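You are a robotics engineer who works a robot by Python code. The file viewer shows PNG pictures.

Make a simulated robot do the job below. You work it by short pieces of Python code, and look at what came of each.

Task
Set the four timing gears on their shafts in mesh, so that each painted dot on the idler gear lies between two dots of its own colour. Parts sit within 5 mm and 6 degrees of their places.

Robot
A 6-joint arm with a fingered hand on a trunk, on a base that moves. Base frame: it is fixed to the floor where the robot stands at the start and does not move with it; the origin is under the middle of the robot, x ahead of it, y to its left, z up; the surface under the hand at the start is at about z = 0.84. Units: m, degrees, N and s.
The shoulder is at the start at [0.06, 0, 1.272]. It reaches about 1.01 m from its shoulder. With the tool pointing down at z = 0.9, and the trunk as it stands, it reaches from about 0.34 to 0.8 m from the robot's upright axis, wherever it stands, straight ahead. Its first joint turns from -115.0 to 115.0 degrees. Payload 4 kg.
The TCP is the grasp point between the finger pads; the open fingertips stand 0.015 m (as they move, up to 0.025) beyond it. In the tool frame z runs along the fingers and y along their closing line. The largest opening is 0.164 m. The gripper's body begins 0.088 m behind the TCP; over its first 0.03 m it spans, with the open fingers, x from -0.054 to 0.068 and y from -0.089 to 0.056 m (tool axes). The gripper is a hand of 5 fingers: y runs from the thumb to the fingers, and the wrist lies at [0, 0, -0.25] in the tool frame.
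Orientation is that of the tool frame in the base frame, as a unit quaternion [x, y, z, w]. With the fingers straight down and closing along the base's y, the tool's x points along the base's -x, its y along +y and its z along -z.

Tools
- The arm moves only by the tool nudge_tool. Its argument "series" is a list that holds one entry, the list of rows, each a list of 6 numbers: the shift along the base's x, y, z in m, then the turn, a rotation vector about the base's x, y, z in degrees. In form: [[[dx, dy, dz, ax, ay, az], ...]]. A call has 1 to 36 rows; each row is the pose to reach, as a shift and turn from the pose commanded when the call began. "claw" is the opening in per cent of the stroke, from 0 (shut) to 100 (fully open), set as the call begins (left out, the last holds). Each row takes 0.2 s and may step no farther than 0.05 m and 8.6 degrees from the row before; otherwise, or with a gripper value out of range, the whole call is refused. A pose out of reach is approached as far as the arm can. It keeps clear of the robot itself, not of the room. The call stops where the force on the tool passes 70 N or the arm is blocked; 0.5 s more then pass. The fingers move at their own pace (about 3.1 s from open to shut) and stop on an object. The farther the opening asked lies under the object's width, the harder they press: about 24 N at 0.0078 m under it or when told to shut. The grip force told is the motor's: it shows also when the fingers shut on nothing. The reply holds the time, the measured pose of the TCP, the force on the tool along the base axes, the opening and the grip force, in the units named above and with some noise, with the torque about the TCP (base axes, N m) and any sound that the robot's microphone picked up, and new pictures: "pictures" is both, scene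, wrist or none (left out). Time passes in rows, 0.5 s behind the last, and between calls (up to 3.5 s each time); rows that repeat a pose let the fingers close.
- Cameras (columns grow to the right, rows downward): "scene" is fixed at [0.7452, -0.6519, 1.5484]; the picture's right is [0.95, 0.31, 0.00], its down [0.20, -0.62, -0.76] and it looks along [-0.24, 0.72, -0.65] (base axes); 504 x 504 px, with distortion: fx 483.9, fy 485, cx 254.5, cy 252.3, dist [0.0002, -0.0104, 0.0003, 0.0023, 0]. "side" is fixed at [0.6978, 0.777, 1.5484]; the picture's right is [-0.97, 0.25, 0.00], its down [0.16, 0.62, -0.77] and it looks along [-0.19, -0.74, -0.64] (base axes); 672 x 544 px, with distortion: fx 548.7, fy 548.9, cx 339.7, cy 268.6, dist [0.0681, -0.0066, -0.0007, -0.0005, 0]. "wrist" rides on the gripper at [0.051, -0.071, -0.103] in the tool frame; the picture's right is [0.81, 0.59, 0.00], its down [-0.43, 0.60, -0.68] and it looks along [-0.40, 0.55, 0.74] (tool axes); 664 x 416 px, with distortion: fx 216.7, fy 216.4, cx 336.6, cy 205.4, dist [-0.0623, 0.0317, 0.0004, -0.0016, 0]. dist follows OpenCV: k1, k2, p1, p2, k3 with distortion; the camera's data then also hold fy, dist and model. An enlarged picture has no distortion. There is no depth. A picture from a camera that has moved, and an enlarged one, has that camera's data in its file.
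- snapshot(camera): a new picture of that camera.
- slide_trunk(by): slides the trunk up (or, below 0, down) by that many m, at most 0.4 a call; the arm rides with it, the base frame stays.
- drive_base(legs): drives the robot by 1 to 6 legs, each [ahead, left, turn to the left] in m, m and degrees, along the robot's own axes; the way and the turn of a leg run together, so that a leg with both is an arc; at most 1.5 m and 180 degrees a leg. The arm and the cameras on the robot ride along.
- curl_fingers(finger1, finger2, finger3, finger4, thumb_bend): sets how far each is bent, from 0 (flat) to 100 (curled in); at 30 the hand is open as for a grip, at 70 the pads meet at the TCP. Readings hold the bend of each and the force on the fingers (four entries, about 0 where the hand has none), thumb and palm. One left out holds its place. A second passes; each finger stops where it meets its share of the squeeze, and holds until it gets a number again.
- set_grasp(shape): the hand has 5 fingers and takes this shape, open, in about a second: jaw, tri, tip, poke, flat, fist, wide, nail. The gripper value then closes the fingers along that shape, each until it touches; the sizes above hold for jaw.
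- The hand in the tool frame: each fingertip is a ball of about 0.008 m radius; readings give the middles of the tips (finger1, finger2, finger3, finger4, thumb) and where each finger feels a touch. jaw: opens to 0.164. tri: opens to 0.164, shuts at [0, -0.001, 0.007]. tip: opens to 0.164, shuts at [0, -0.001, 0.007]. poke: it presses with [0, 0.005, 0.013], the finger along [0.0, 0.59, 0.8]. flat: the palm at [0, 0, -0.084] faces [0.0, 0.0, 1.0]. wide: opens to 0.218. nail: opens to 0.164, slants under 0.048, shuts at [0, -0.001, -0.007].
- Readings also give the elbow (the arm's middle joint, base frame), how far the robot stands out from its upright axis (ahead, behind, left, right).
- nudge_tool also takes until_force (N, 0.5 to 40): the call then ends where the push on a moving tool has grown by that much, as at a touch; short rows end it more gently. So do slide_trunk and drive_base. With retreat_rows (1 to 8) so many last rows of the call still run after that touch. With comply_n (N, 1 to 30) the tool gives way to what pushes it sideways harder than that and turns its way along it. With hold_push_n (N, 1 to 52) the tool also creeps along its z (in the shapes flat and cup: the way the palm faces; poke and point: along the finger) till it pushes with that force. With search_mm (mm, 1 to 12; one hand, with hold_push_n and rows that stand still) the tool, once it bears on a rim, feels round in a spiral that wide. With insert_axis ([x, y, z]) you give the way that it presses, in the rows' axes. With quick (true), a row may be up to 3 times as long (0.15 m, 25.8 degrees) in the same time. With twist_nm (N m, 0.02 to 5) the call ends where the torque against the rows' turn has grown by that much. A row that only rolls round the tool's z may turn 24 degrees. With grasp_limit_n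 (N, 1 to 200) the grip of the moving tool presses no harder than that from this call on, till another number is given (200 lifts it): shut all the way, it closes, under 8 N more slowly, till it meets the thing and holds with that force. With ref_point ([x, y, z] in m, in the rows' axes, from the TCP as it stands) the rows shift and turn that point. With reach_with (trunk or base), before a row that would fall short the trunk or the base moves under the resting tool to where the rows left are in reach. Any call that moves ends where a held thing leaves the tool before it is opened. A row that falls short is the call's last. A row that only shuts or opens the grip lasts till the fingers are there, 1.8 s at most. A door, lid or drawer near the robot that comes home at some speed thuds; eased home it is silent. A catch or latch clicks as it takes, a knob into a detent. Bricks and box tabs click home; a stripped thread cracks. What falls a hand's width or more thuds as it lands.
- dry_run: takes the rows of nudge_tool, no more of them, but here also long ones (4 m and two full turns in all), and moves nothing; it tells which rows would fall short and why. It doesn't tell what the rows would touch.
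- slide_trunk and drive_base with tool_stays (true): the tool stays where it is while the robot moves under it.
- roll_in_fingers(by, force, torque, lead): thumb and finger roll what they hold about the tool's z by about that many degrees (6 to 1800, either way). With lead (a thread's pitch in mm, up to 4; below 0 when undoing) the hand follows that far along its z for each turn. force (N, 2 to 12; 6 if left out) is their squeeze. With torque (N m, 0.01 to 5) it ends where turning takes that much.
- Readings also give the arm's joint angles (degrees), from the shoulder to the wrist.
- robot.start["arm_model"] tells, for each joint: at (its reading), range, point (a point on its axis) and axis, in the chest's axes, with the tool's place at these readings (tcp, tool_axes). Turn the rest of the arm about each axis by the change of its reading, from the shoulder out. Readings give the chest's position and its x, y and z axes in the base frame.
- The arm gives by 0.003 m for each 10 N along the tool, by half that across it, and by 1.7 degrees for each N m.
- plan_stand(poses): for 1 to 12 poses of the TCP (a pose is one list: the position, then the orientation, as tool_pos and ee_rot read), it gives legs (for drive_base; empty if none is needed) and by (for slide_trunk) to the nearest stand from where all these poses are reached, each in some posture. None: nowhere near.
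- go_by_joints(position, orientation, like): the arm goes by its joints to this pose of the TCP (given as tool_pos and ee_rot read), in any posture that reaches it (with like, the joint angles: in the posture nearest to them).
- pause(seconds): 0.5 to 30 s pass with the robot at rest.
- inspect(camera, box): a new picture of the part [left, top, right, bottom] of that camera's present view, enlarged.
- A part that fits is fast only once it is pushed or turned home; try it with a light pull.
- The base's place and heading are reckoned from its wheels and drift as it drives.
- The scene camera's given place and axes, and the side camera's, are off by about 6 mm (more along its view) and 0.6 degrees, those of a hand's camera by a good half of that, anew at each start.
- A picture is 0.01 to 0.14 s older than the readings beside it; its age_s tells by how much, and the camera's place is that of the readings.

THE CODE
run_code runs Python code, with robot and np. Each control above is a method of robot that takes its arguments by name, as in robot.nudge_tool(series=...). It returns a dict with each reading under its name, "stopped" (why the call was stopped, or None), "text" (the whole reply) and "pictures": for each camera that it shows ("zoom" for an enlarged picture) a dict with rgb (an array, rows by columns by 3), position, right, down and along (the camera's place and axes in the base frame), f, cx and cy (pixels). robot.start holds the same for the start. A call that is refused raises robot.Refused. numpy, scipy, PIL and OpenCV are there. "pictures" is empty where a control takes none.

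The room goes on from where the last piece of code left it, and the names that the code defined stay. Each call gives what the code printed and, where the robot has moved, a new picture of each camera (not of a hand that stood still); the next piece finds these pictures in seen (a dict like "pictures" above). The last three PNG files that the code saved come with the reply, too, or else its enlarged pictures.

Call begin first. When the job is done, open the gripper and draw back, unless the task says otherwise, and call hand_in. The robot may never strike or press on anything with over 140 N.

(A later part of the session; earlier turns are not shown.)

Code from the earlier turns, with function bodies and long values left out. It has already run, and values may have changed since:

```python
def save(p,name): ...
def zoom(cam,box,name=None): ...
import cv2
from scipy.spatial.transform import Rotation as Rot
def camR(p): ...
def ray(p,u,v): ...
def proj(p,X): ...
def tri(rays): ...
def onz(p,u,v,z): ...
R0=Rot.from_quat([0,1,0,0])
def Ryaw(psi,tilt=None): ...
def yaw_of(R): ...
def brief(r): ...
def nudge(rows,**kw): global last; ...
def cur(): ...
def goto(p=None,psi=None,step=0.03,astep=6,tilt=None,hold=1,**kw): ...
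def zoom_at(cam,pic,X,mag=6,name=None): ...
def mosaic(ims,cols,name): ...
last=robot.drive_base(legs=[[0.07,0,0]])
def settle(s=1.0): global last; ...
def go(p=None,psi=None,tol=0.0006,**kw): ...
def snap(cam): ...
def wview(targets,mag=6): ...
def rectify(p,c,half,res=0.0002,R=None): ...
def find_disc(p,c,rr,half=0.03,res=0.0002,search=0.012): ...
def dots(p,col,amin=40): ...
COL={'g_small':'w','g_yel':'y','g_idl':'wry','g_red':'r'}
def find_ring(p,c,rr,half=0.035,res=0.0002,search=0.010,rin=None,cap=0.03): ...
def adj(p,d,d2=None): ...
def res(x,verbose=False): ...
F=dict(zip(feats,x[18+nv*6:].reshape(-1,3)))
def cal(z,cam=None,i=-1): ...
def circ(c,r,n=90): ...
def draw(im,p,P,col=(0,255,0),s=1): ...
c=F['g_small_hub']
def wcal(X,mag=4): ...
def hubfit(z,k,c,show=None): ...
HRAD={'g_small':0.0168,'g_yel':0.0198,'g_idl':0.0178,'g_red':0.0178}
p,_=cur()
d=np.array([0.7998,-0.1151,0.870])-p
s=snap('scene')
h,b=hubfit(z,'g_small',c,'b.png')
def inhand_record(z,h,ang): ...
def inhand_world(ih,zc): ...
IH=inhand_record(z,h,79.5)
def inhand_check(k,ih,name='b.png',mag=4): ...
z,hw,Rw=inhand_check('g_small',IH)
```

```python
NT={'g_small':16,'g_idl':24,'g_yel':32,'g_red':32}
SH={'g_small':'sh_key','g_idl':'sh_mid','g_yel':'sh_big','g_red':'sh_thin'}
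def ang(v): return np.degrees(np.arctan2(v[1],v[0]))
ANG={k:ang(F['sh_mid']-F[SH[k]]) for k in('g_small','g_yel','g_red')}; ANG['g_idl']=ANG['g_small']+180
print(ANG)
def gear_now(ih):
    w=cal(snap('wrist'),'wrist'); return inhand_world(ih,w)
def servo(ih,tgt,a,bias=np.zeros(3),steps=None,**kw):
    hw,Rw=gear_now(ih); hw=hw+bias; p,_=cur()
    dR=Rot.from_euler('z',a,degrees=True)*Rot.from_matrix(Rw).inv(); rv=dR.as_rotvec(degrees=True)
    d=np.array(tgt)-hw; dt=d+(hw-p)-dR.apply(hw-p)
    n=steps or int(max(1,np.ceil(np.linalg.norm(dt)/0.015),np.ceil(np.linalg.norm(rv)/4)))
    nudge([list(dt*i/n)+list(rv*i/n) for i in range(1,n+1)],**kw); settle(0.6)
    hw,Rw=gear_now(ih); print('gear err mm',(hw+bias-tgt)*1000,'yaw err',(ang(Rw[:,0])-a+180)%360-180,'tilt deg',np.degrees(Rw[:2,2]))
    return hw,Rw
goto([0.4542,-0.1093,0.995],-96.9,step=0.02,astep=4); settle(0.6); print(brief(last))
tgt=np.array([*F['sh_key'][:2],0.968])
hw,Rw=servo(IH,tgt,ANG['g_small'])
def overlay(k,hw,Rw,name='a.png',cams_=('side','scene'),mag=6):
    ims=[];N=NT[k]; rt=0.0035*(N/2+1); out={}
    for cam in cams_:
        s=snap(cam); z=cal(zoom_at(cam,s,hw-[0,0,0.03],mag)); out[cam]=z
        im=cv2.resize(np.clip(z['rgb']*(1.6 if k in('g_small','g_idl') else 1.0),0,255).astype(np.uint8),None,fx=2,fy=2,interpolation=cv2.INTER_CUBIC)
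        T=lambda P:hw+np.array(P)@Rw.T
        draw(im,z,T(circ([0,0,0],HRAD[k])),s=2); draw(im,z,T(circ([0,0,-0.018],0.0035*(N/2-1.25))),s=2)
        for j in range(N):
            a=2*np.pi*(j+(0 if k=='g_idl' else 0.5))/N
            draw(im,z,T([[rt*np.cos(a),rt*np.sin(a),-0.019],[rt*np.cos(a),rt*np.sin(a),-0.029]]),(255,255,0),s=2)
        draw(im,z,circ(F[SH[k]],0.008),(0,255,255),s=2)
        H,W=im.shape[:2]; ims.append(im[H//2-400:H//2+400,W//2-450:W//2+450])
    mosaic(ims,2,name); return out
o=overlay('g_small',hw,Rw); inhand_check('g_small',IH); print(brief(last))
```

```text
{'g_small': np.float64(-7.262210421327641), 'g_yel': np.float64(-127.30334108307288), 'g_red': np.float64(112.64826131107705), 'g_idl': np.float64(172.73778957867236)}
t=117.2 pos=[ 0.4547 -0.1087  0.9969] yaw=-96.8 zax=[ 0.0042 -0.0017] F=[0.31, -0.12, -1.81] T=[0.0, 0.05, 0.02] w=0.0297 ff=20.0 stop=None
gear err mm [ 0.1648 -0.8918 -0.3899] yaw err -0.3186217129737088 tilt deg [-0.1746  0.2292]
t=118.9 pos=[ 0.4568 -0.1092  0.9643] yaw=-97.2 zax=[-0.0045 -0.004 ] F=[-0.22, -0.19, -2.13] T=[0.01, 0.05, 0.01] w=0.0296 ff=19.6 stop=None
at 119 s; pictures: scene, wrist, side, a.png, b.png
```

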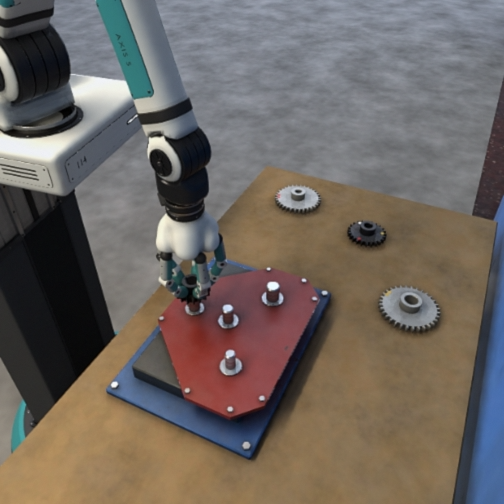

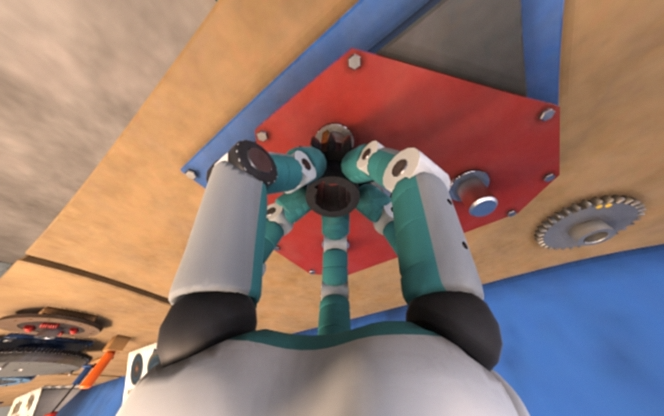

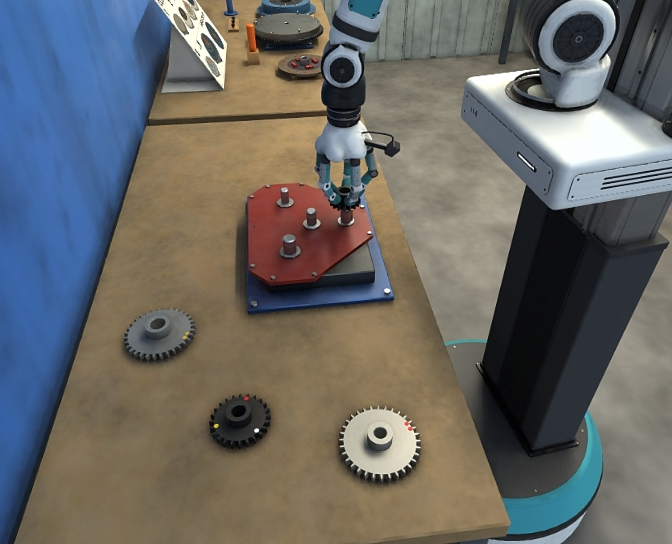

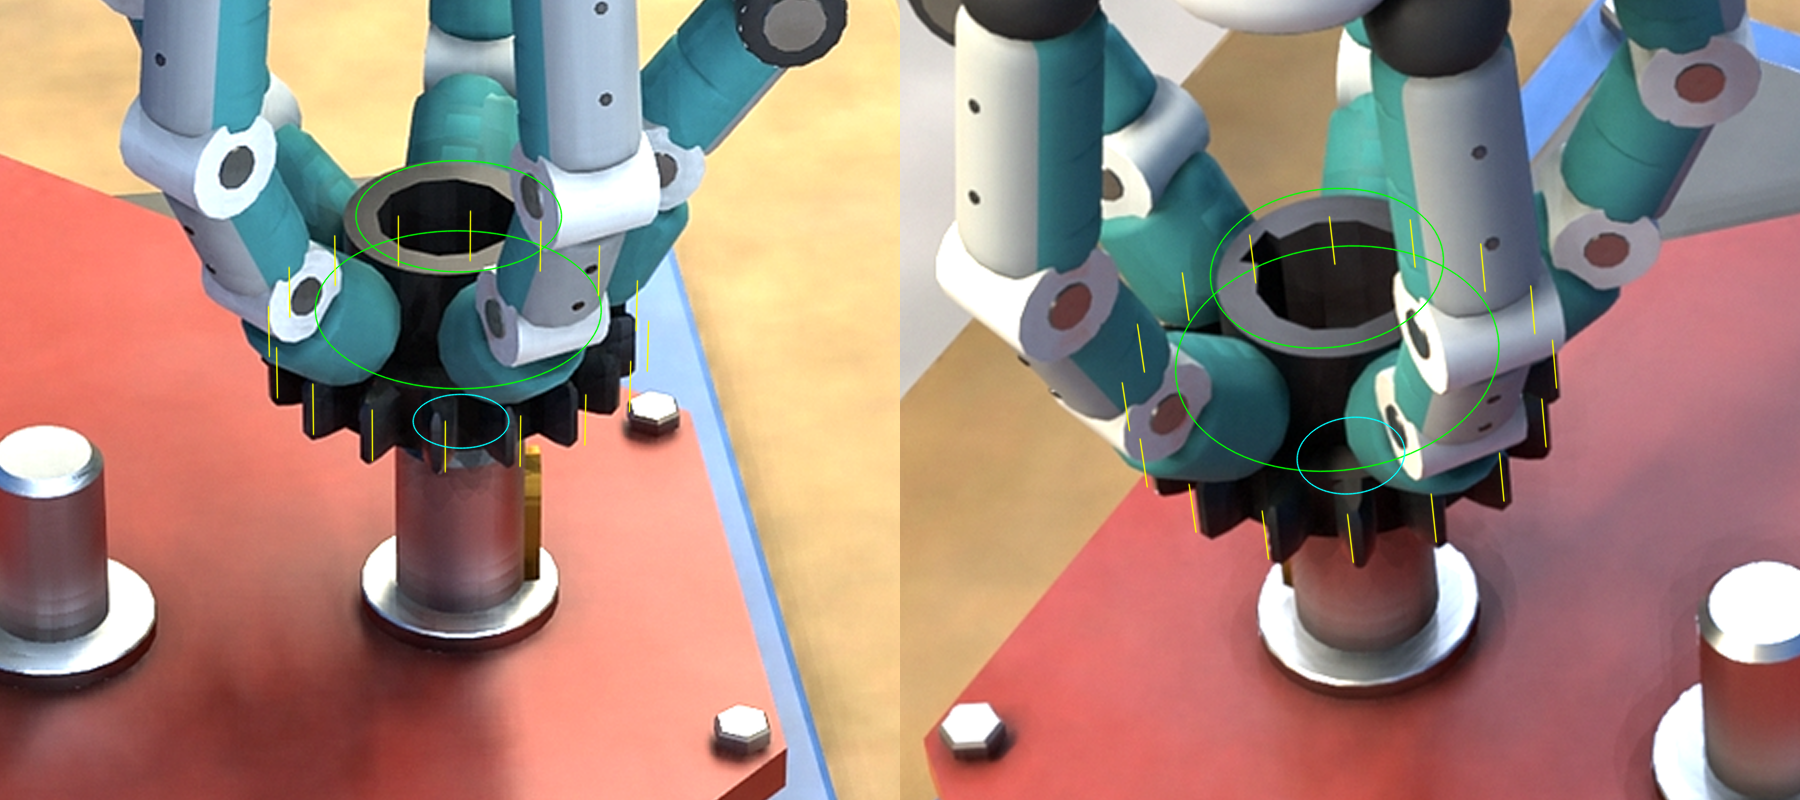

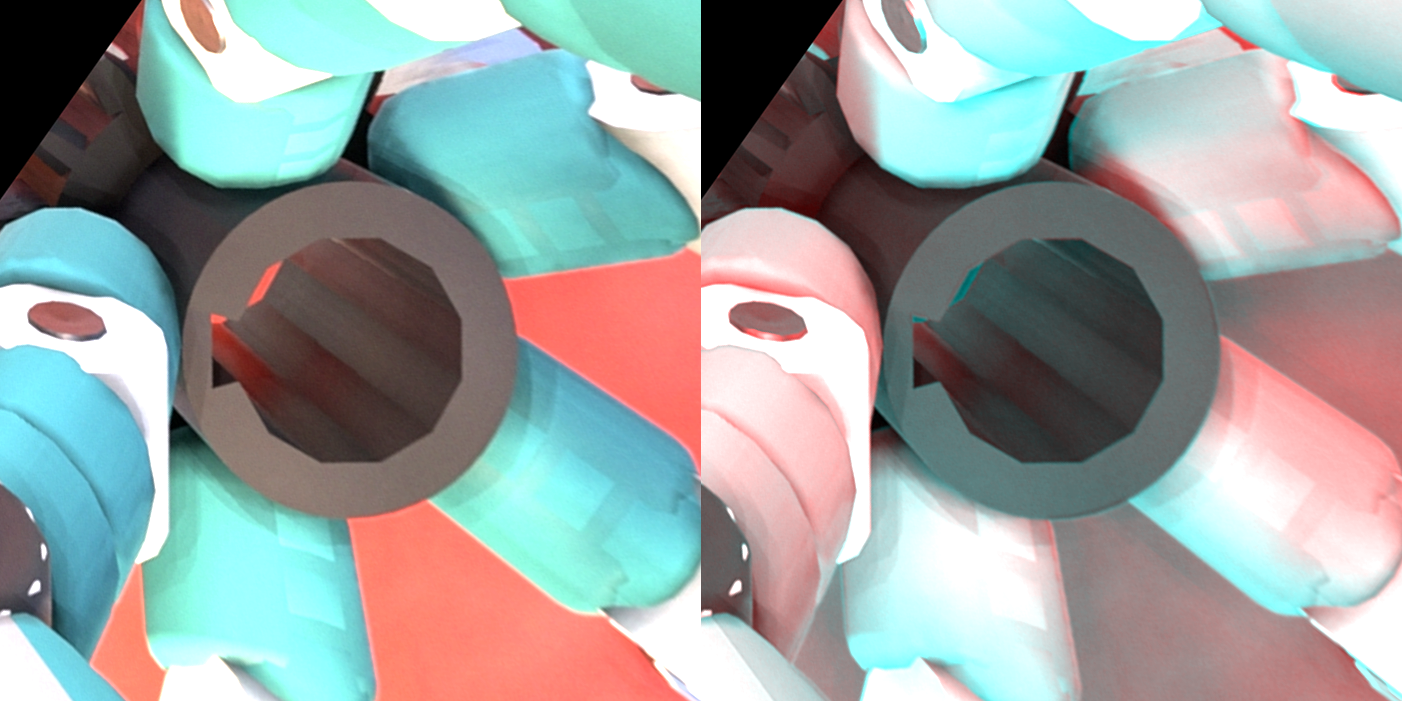

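```python
def ring_partial(p,c,radii,half=0.03,res=0.0001,search=0.004,cap=0.02,sig=2.0):
    im=rectify(p,c,half,res).astype(np.float32); n=im.shape[0]//2
    g=cv2.GaussianBlur(np.log(im+25),(0,0),sig)
    gx=cv2.Sobel(g,cv2.CV_32F,1,0)/8; gy=cv2.Sobel(g,cv2.CV_32F,0,1)/8
    m=int(search/res); S=np.zeros((2*m+1,2*m+1))
    for r in radii:
        R=r/res
        for a in np.linspace(0,2*np.pi,180,endpoint=False):
            ca,sa=np.cos(a),np.sin(a); cx,cy=n+R*ca,n+R*sa
            px=cv2.getRectSubPix(gx,(2*m+1,2*m+1),(cx,cy)) if False else None
            i0,j0=int(round(cy)),int(round(cx))
            GX=gx[i0-m:i0+m+1,j0-m:j0+m+1];GY=gy[i0-m:i0+m+1,j0-m:j0+m+1]
            rad=np.sqrt(((GX*ca+GY*sa)**2).sum(2)); tan=np.sqrt(((-GX*sa+GY*ca)**2).sum(2))
            S+=np.tanh(np.maximum(rad-3*tan,0)/(cap*3))
    S=cv2.GaussianBlur(S,(0,0),1.0)/180/len(radii); i,j=np.unravel_index(S.argmax(),S.shape)
    d=np.array([(j-m)*res,-(i-m)*res,0])
    v=np.clip(im*1.5,0,255).astype(np.uint8).copy()
    for r in radii: cv2.circle(v,(int((n+j-m)*16),int((n+i-m)*16)),int(r/res*16),(0,255,0),1,cv2.LINE_AA,4)
    return np.array(c)+d,S.max(),v
def measure_hub(k,hw,o=None,name='c.png',radii=None):
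    rays=[];ims=[]
    for cam in('side','scene'):
        z=o[cam] if o else cal(zoom_at(cam,snap(cam),hw-[0,0,0.02],6))
        X,s,v=ring_partial(z,hw,radii or [HRAD[k]]); rays.append((z['position'],(X-z['position'])/np.linalg.norm(X-z['position']))); ims.append(v); print(cam,(X-hw)*1000,round(s,2))
    mosaic(ims,2,name); X,e=tri(rays); print('hub',X,'res mm',np.array(e)*1000,'vs shaft mm',(X-F[SH[k]])*1000); return X
X=measure_hub('g_small',hw,o)
for i in range(3): print(gear_now(IH)[0], settle(0.5)['tool_pos'])
```

```text
side [2.2 0.  0. ] 0.46
scene [ 1.5 -1.3  0. ] 0.52
hub [ 0.456  -0.1112  0.9671] res mm [0.3394 0.3394] vs shaft mm [ 1.8016 -1.8631 39.2383]
[ 0.4543 -0.1102  0.9676] [0.4568, -0.1092, 0.9643]
[ 0.4543 -0.1102  0.9676] [0.4567, -0.1092, 0.9643]
[ 0.4543 -0.1102  0.9676] [0.4568, -0.1092, 0.9643]
at 120 s; pictures: scene, wrist, side, c.png
```

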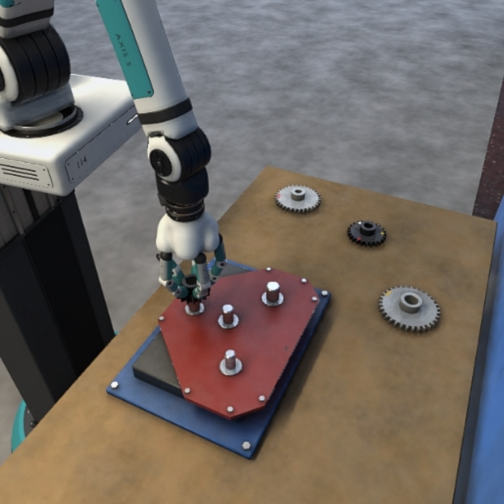

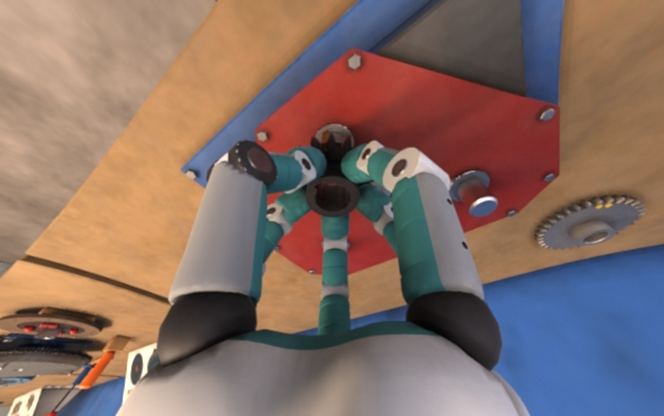

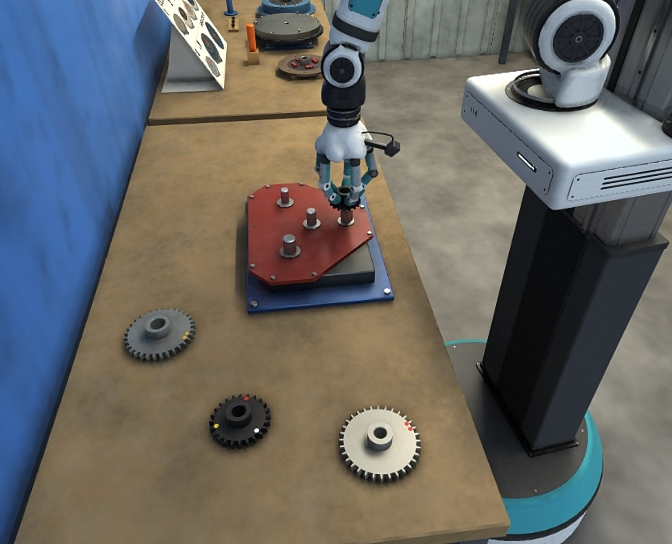

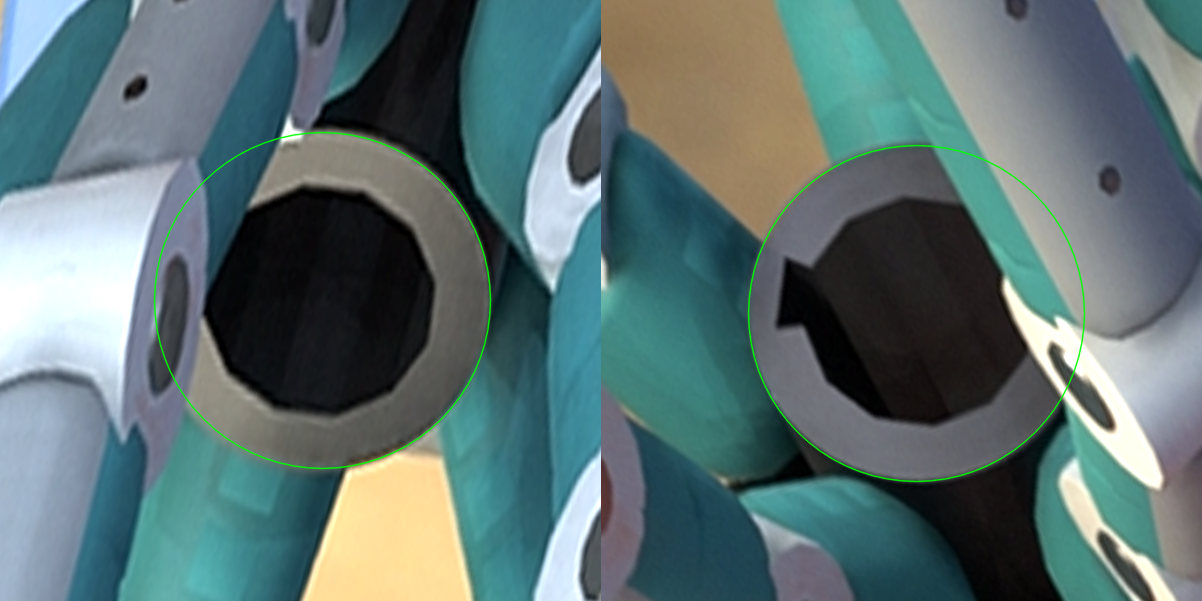

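```python
nudge([[-0.0017,0.0018,-0.005,0,0,0]]*2); settle(0.6); print(brief(last))
X=measure_hub('g_small',X+[-0.0017,0.0018,-0.005])
hw,Rw=gear_now(IH); print(hw,ang(Rw[:,0])); o=overlay('g_small',X,Rw)
```

```text
t=121.9 pos=[ 0.4549 -0.1089  0.9608] yaw=-97.2 zax=[-0.0045 -0.004 ] F=[0.51, -0.06, -1.98] T=[0.03, -0.02, -0.01] w=0.0295 ff=20.1 stop=None
side [0.4 0.4 0. ] 0.47
scene [-0.2  0.7  0. ] 0.52
hub [ 0.4545 -0.1089  0.9623] res mm [0.2667 0.2667] vs shaft mm [ 0.2782  0.3955 34.3955]
[ 0.4531 -0.1079  0.9627] -7.53146688305653
at 122 s; pictures: scene, wrist, side, c.png, a.png
```

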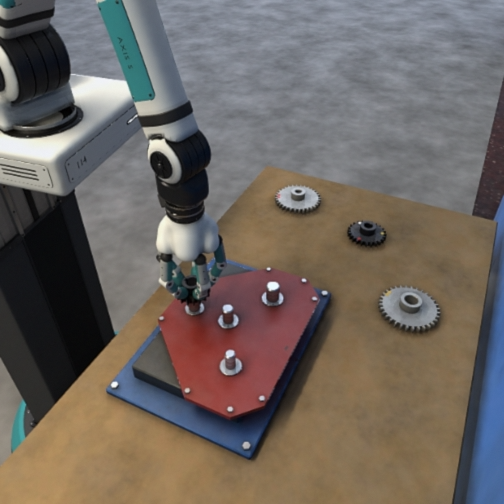

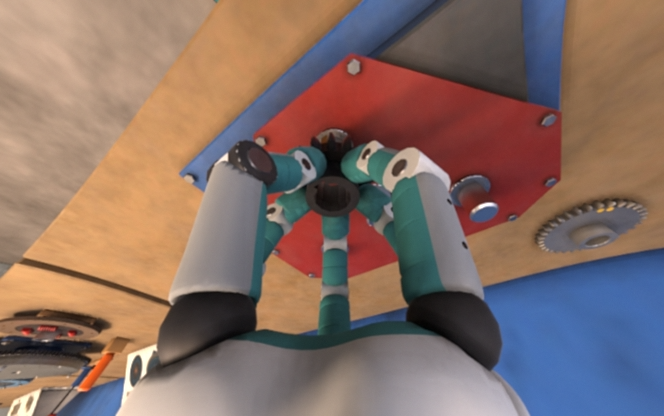

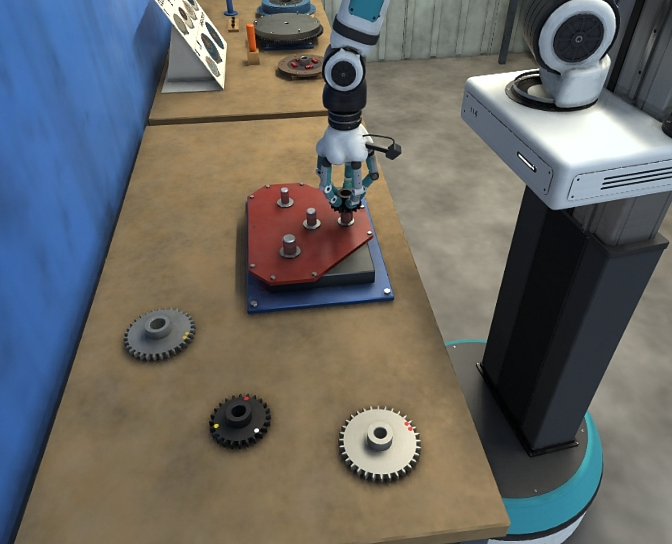

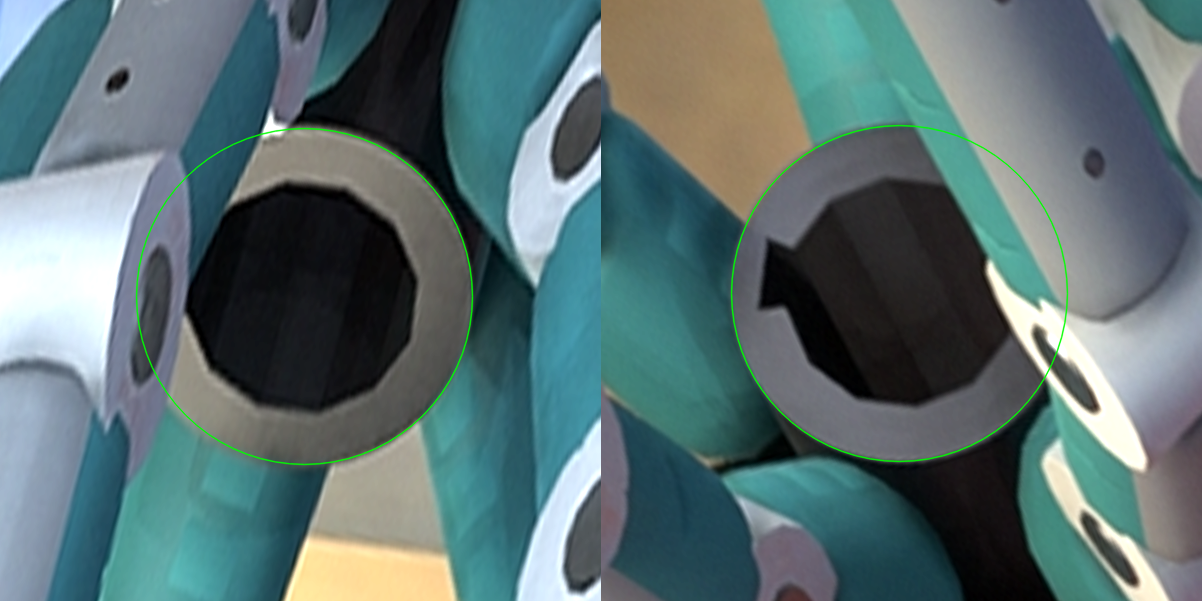

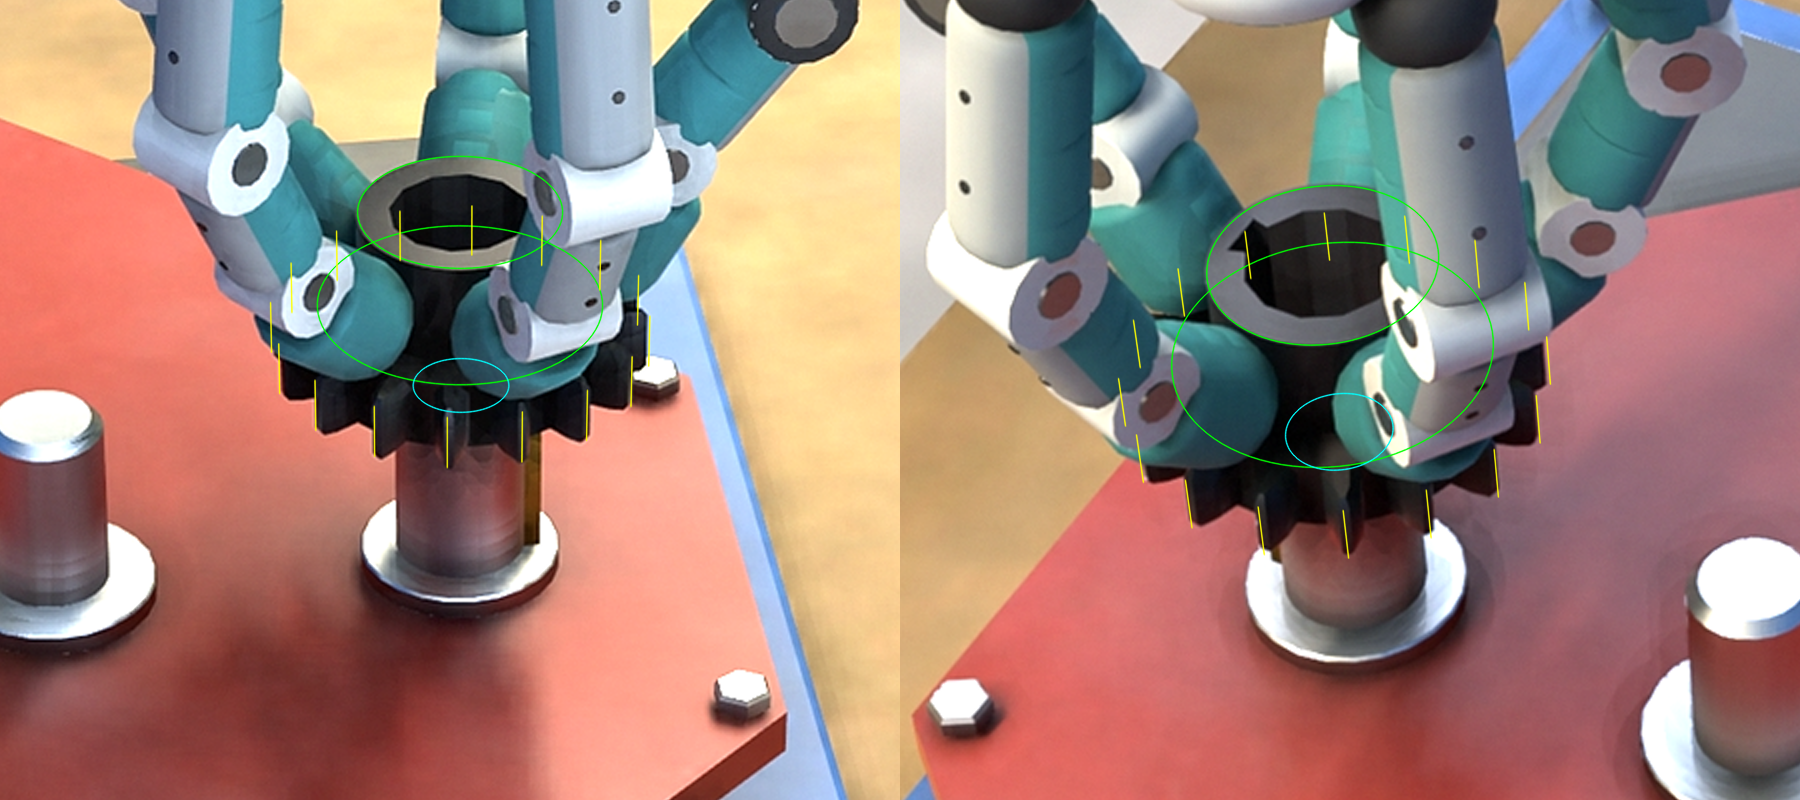

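```python
nudge([[-0.0002,-0.0003,-0.0015*i,0,0,0] for i in range(1,13)],until_force=6); print(brief(last)); settle(0.5); print(brief(last))
if not last['stopped'] and last['mean force'][2]<2:
    nudge([[0,0,-0.0015*i,0,0,0] for i in range(1,16)],until_force=6); print(brief(last)); print(last['text'][:300]); settle(0.5); print(brief(last))
hw,Rw=gear_now(IH); X=measure_hub('g_small',hw); o=overlay('g_small',X,Rw)
```

```text
t=124.8 pos=[ 0.4553 -0.1091  0.9415] yaw=-97.1 zax=[-0.0045 -0.004 ] F=[1.9, 0.4, -1.9] T=[-0.01, -0.04, -0.02] w=0.0297 ff=20.1 stop=None
t=125.3 pos=[ 0.4553 -0.109   0.9414] yaw=-97.2 zax=[-0.0032 -0.0055] F=[1.6, -0.77, -2.25] T=[-0.02, 0.01, 0.02] w=0.0297 ff=19.6 stop=None
t=128.8 pos=[ 0.4546 -0.1095  0.9242] yaw=-97.2 zax=[-0.0032 -0.0055] F=[2.8, -0.6, -1.9] T=[0.0, -0.06, -0.02] w=0.0292 ff=19.8 stop=stopped in row 15: the force on the tool changed by as much as was asked; the commanded pose now lies on the row's line, as far along as the tool got
clock: 128.8
tool_pos: [0.4546, -0.1095, 0.9242]
ee_rot: [0.75, 0.661, -0.003, 0.001]
wrist_force: [2.8, -0.6, -1.9]
torque: [0.0, -0.06, -0.02]
width: 0.0292
finger_force: 19.8
shape: jaw
bend: [64.0, 64.0, 64.0, 63.0, 62.0]
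finger forces: [23.3, 13.5, 20.3, 20.7, 16.0, 0.0]
fingertips: [[0.0203, -
t=129.4 pos=[ 0.4546 -0.1096  0.9241] yaw=-97.2 zax=[-0.0032 -0.0055] F=[2.03, -0.6, -1.89] T=[-0.02, -0.07, 0.07] w=0.0293 ff=20.0 stop=None
side [ 0.8 -1.3  0. ] 0.51
scene [ 0.2 -1.7  0. ] 0.5
hub [ 0.454  -0.1093  0.926 ] res mm [0.2815 0.2815] vs shaft mm [-0.1921  0.0462 -1.8803]
at 129 s; pictures: scene, wrist, side, c.png, a.png
```

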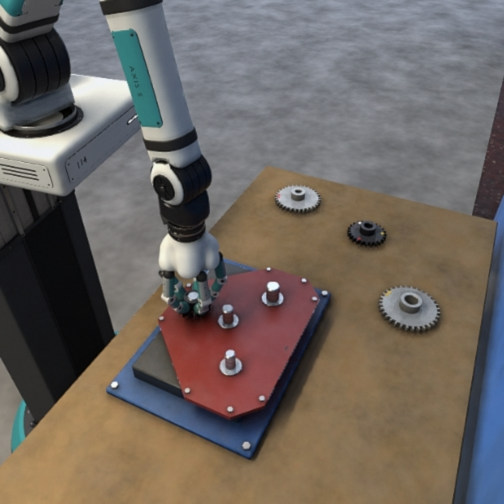

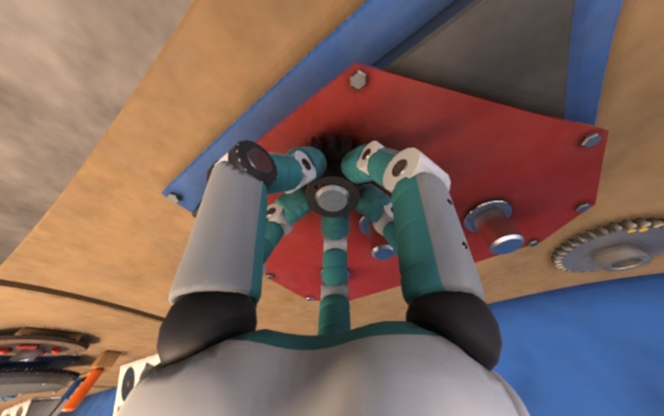

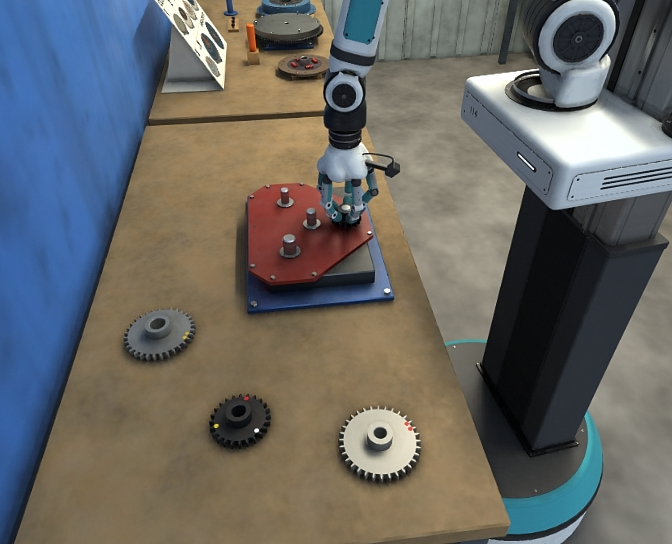

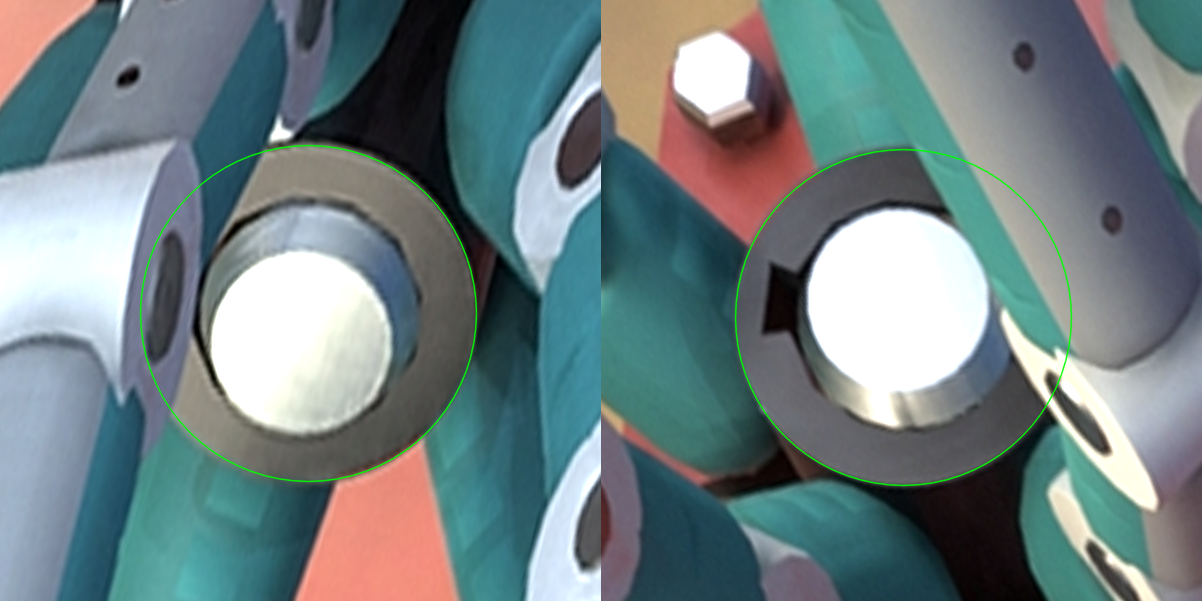

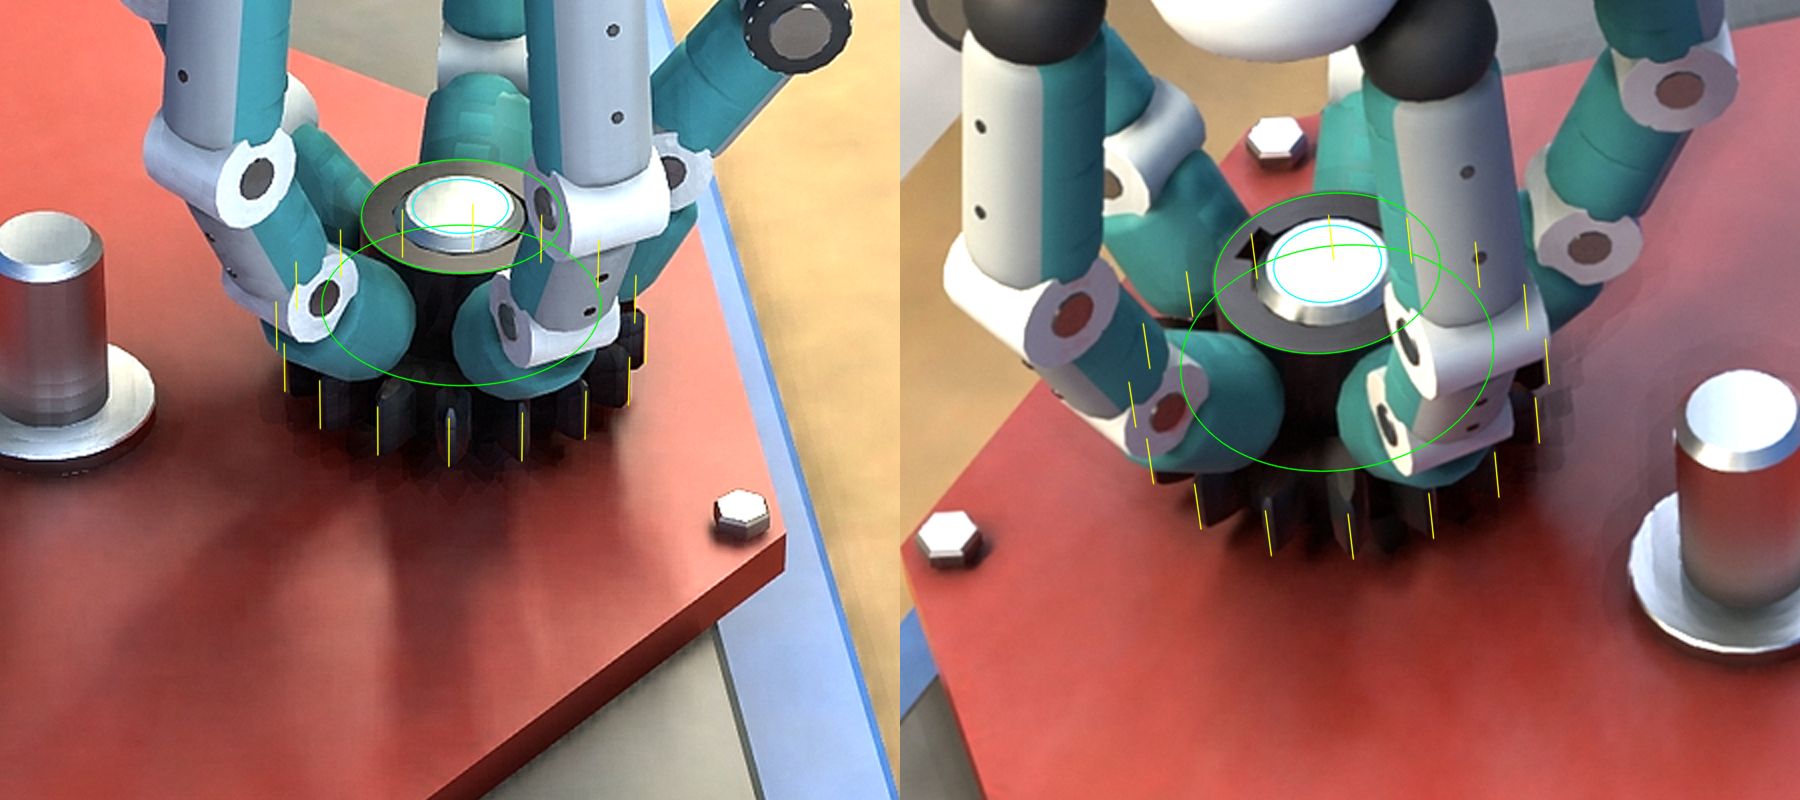

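```python
nudge([[0.0003,0,-0.001,0,0,0]]*2); settle(0.5); print(brief(last))
nudge([[0]*6]*5,claw=32); print(brief(last),last['finger forces'])
nudge([[0,0,0.008*i,0,0,0] for i in range(1,5)]+[[0,0,0.032+0.02*i,0,0,0] for i in range(1,3)]); print(brief(last))
nudge([[0]*6]*2,claw=38)
goto([0.68,0.2,1.0],-100); settle(0.5)
def dot_angles(k,c,zs=None):
    out=[]
    for cam in('side','scene'):
        z=zs[cam] if zs else cal(zoom_at(cam,snap(cam),c,6))
        for col in COL[k]:
            ds=[onz(z,u,v,c[2]) for u,v,a in dots(z,col)]
            rd=0.0035*(NT[k]/2-1.25)-0.0028
            ds=[d-c for d in ds if abs(np.linalg.norm((d-c)[:2])-rd)<0.003]
            print(cam,col,[(round(ang(d),1),round(np.linalg.norm(d[:2])*1000,1)) for d in ds], 'mean',round(ang(np.mean(ds,0)),2) if ds else None)
cs=np.array([*F['sh_key'][:2],0.925]); X=measure_hub('g_small',cs); dot_angles('g_small',np.array([*X[:2],0.9073]))
mosaic([zoom_at(cam,snap(cam),cs,6)['rgb'] for cam in('side','scene')],2,'a.png')
```

```text
t=130.8 pos=[ 0.4549 -0.1093  0.9239] yaw=-97.1 zax=[-0.006  -0.0053] F=[-0.6, -1.4, 2.48] T=[0.0, -0.02, -0.03] w=0.0294 ff=20.3 stop=None
t=133.3 pos=[ 0.4551 -0.1093  0.9244] yaw=-97.2 zax=[-0.0045 -0.004 ] F=[0.02, 0.01, 0.15] T=[-0.03, 0.01, 0.01] w=0.0525 ff=0.1 stop=None [0.0, 0.0, 0.0, 0.0, 0.0, 0.1]
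t=135.0 pos=[ 0.455  -0.1068  0.9933] yaw=-97.2 zax=[-0.0045 -0.004 ] F=[0.5, -0.2, -0.1] T=[-0.04, 0.0, 0.0] w=0.0525 ff=0.1 stop=None
side [-0.3 -1.1  0. ] 0.66
scene [-0.6  1.1  0. ] 0.64
hub [ 0.4541 -0.1091  0.926 ] res mm [0.0993 0.0993] vs shaft mm [-0.0337  0.2215 -1.9202]
side w [(np.float64(-22.5), np.float64(21.1))] mean -22.47
scene w [(np.float64(120.2), np.float64(19.4))] mean 120.24
at 140 s; pictures: scene, wrist, side, c.png, a.png
```

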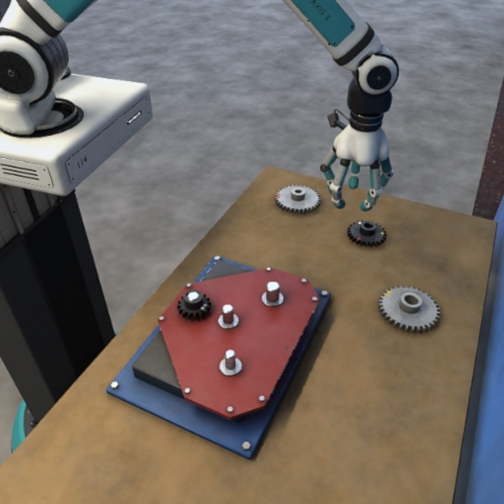

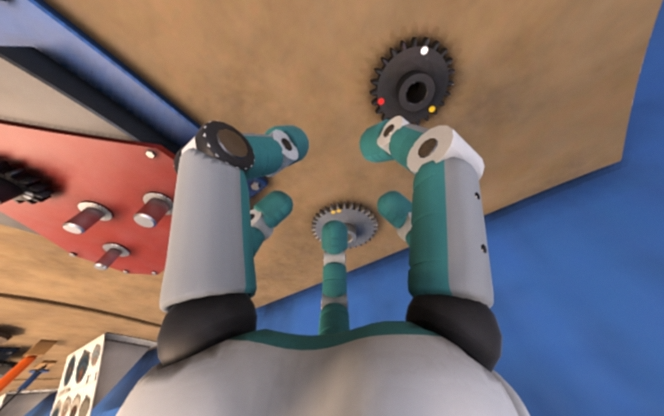

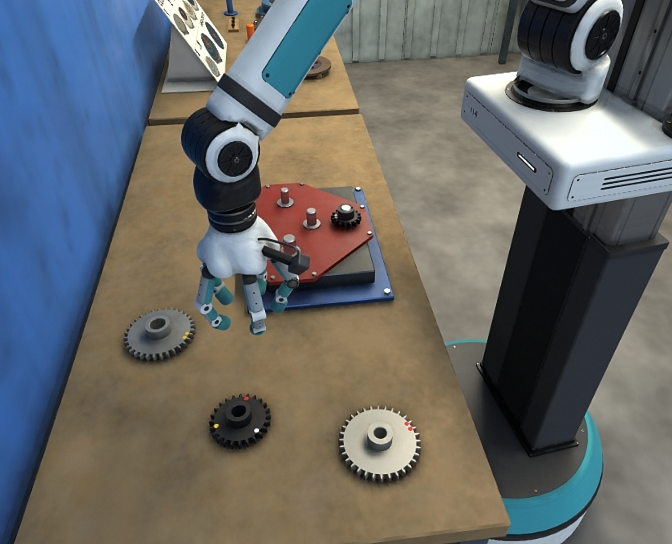

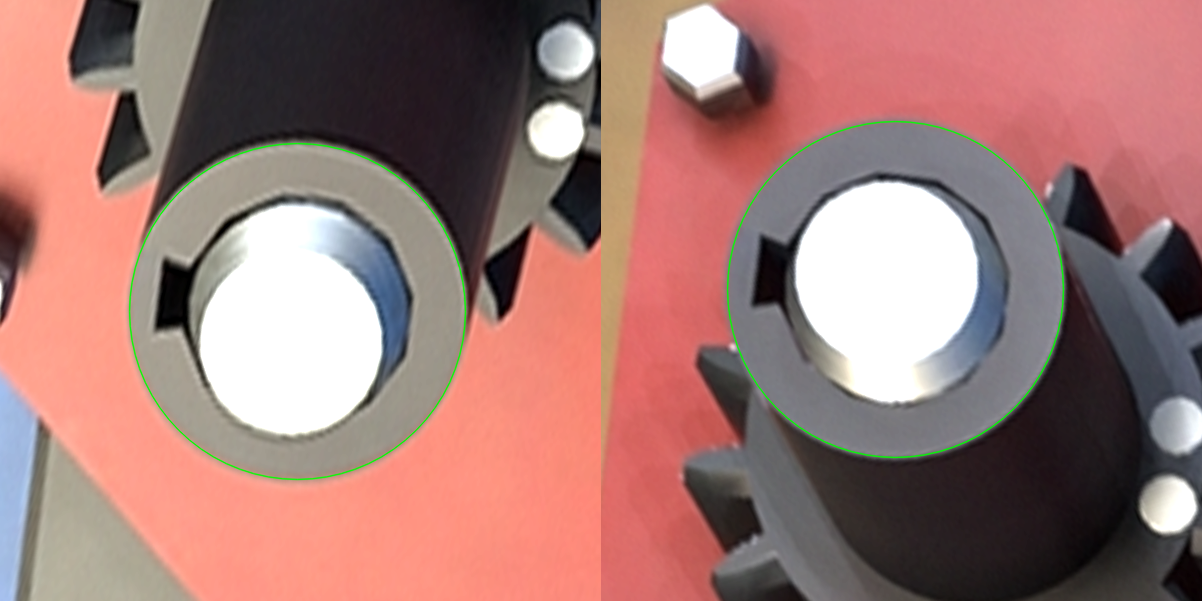

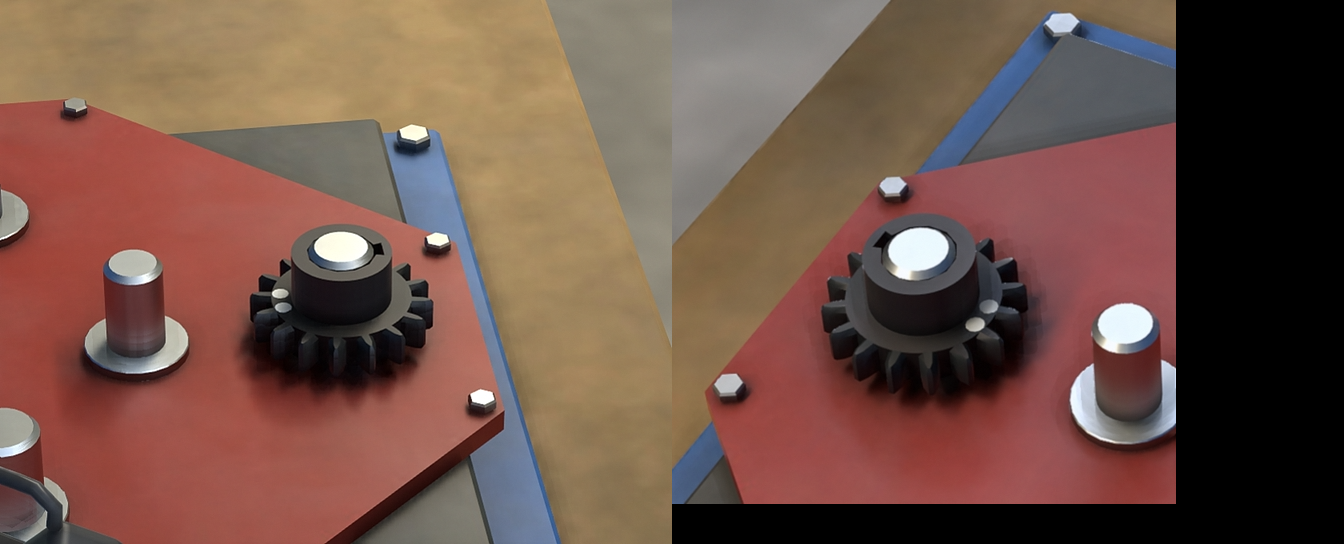

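```python
def topview(c,half,res,cams_=('side','scene'),mag=6,lines=(),gain=1.3,name='a.png'):
    ims=[]
    for cam in cams_:
        z=cal(zoom_at(cam,snap(cam),c,mag)); im=np.clip(rectify(z,c,half,res)*float(gain),0,255).astype(np.uint8); n=im.shape[0]//2
        for a,b in lines:
            P=[(int(round((n+(q[0]-c[0])/res)*16)),int(round((n-(q[1]-c[1])/res)*16))) for q in(a,b)]
            cv2.line(im,P[0],P[1],(0,255,0),1,cv2.LINE_AA,4)
        ims.append(im)
    mosaic(ims,len(ims),name)
LINES=[(F['sh_mid'],F[s]) for s in('sh_key','sh_big','sh_thin')]
topview(np.array([0.47,-0.111,0.9083]),0.035,0.0001,lines=LINES,name='a.png')
def approach(k,psi):
    c=F[k+'_hub']
    goto([c[0],c[1],0.99],psi); goto([c[0],c[1],0.905],psi,step=0.02); settle(0.6)
    z=wcal(c); h,b=hubfit(z,k,c)
    w=snap('wrist'); R=camR(w); 
    tcp=tcp_from_cam(w); d=h-tcp; print('hub - tcp',d,b, brief(last))
    nudge([[d[0]*min(1,i/3),d[1]*min(1,i/3),(d[2]-0.0000)*i/8,0,0,0] for i in range(1,9)],until_force=5); settle(0.6); print(brief(last),last['finger forces'])
    z=wcal(c); h,b=hubfit(z,k,c,'b.png'); print('hub - tcp',h-tcp_from_cam(snap('wrist')),b)
w0=robot.start['pictures']['wrist']
OFF=camR(w0)@(np.array([0,0,0])-R0.apply([0.051,-0.071,-0.103]))
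def tcp_from_cam(w): return np.array(w['position'])+camR(w).T@OFF
approach('g_idl',-100)
```

```text
hub - tcp [ 0.0006  0.0022 -0.0324] (np.float32(0.5570909), np.float64(0.017999999999999995), np.float64(-0.0002), np.float64(0.0006000000000000001)) t=143.3 pos=[0.72   0.2729 0.9013] yaw=-99.8 zax=[0.0015 0.0013] F=[0.19, 0.1, 0.15] T=[0.02, 0.01, 0.0] w=0.0614 ff=0.1 stop=None
t=145.9 pos=[0.7191 0.2741 0.8704] yaw=-99.8 zax=[0.0015 0.0013] F=[0.07, 0.36, 0.03] T=[0.01, 0.03, -0.02] w=0.0614 ff=0.0 stop=None [0.0, 0.0, 0.1, 0.0, 0.1, 0.0]
hub - tcp [ 0.001   0.0003 -0.001 ] (np.float32(0.61547995), np.float64(0.017999999999999995), np.float64(0.0), np.float64(-0.0008))
at 146 s; pictures: scene, wrist, side, a.png, b.png
```

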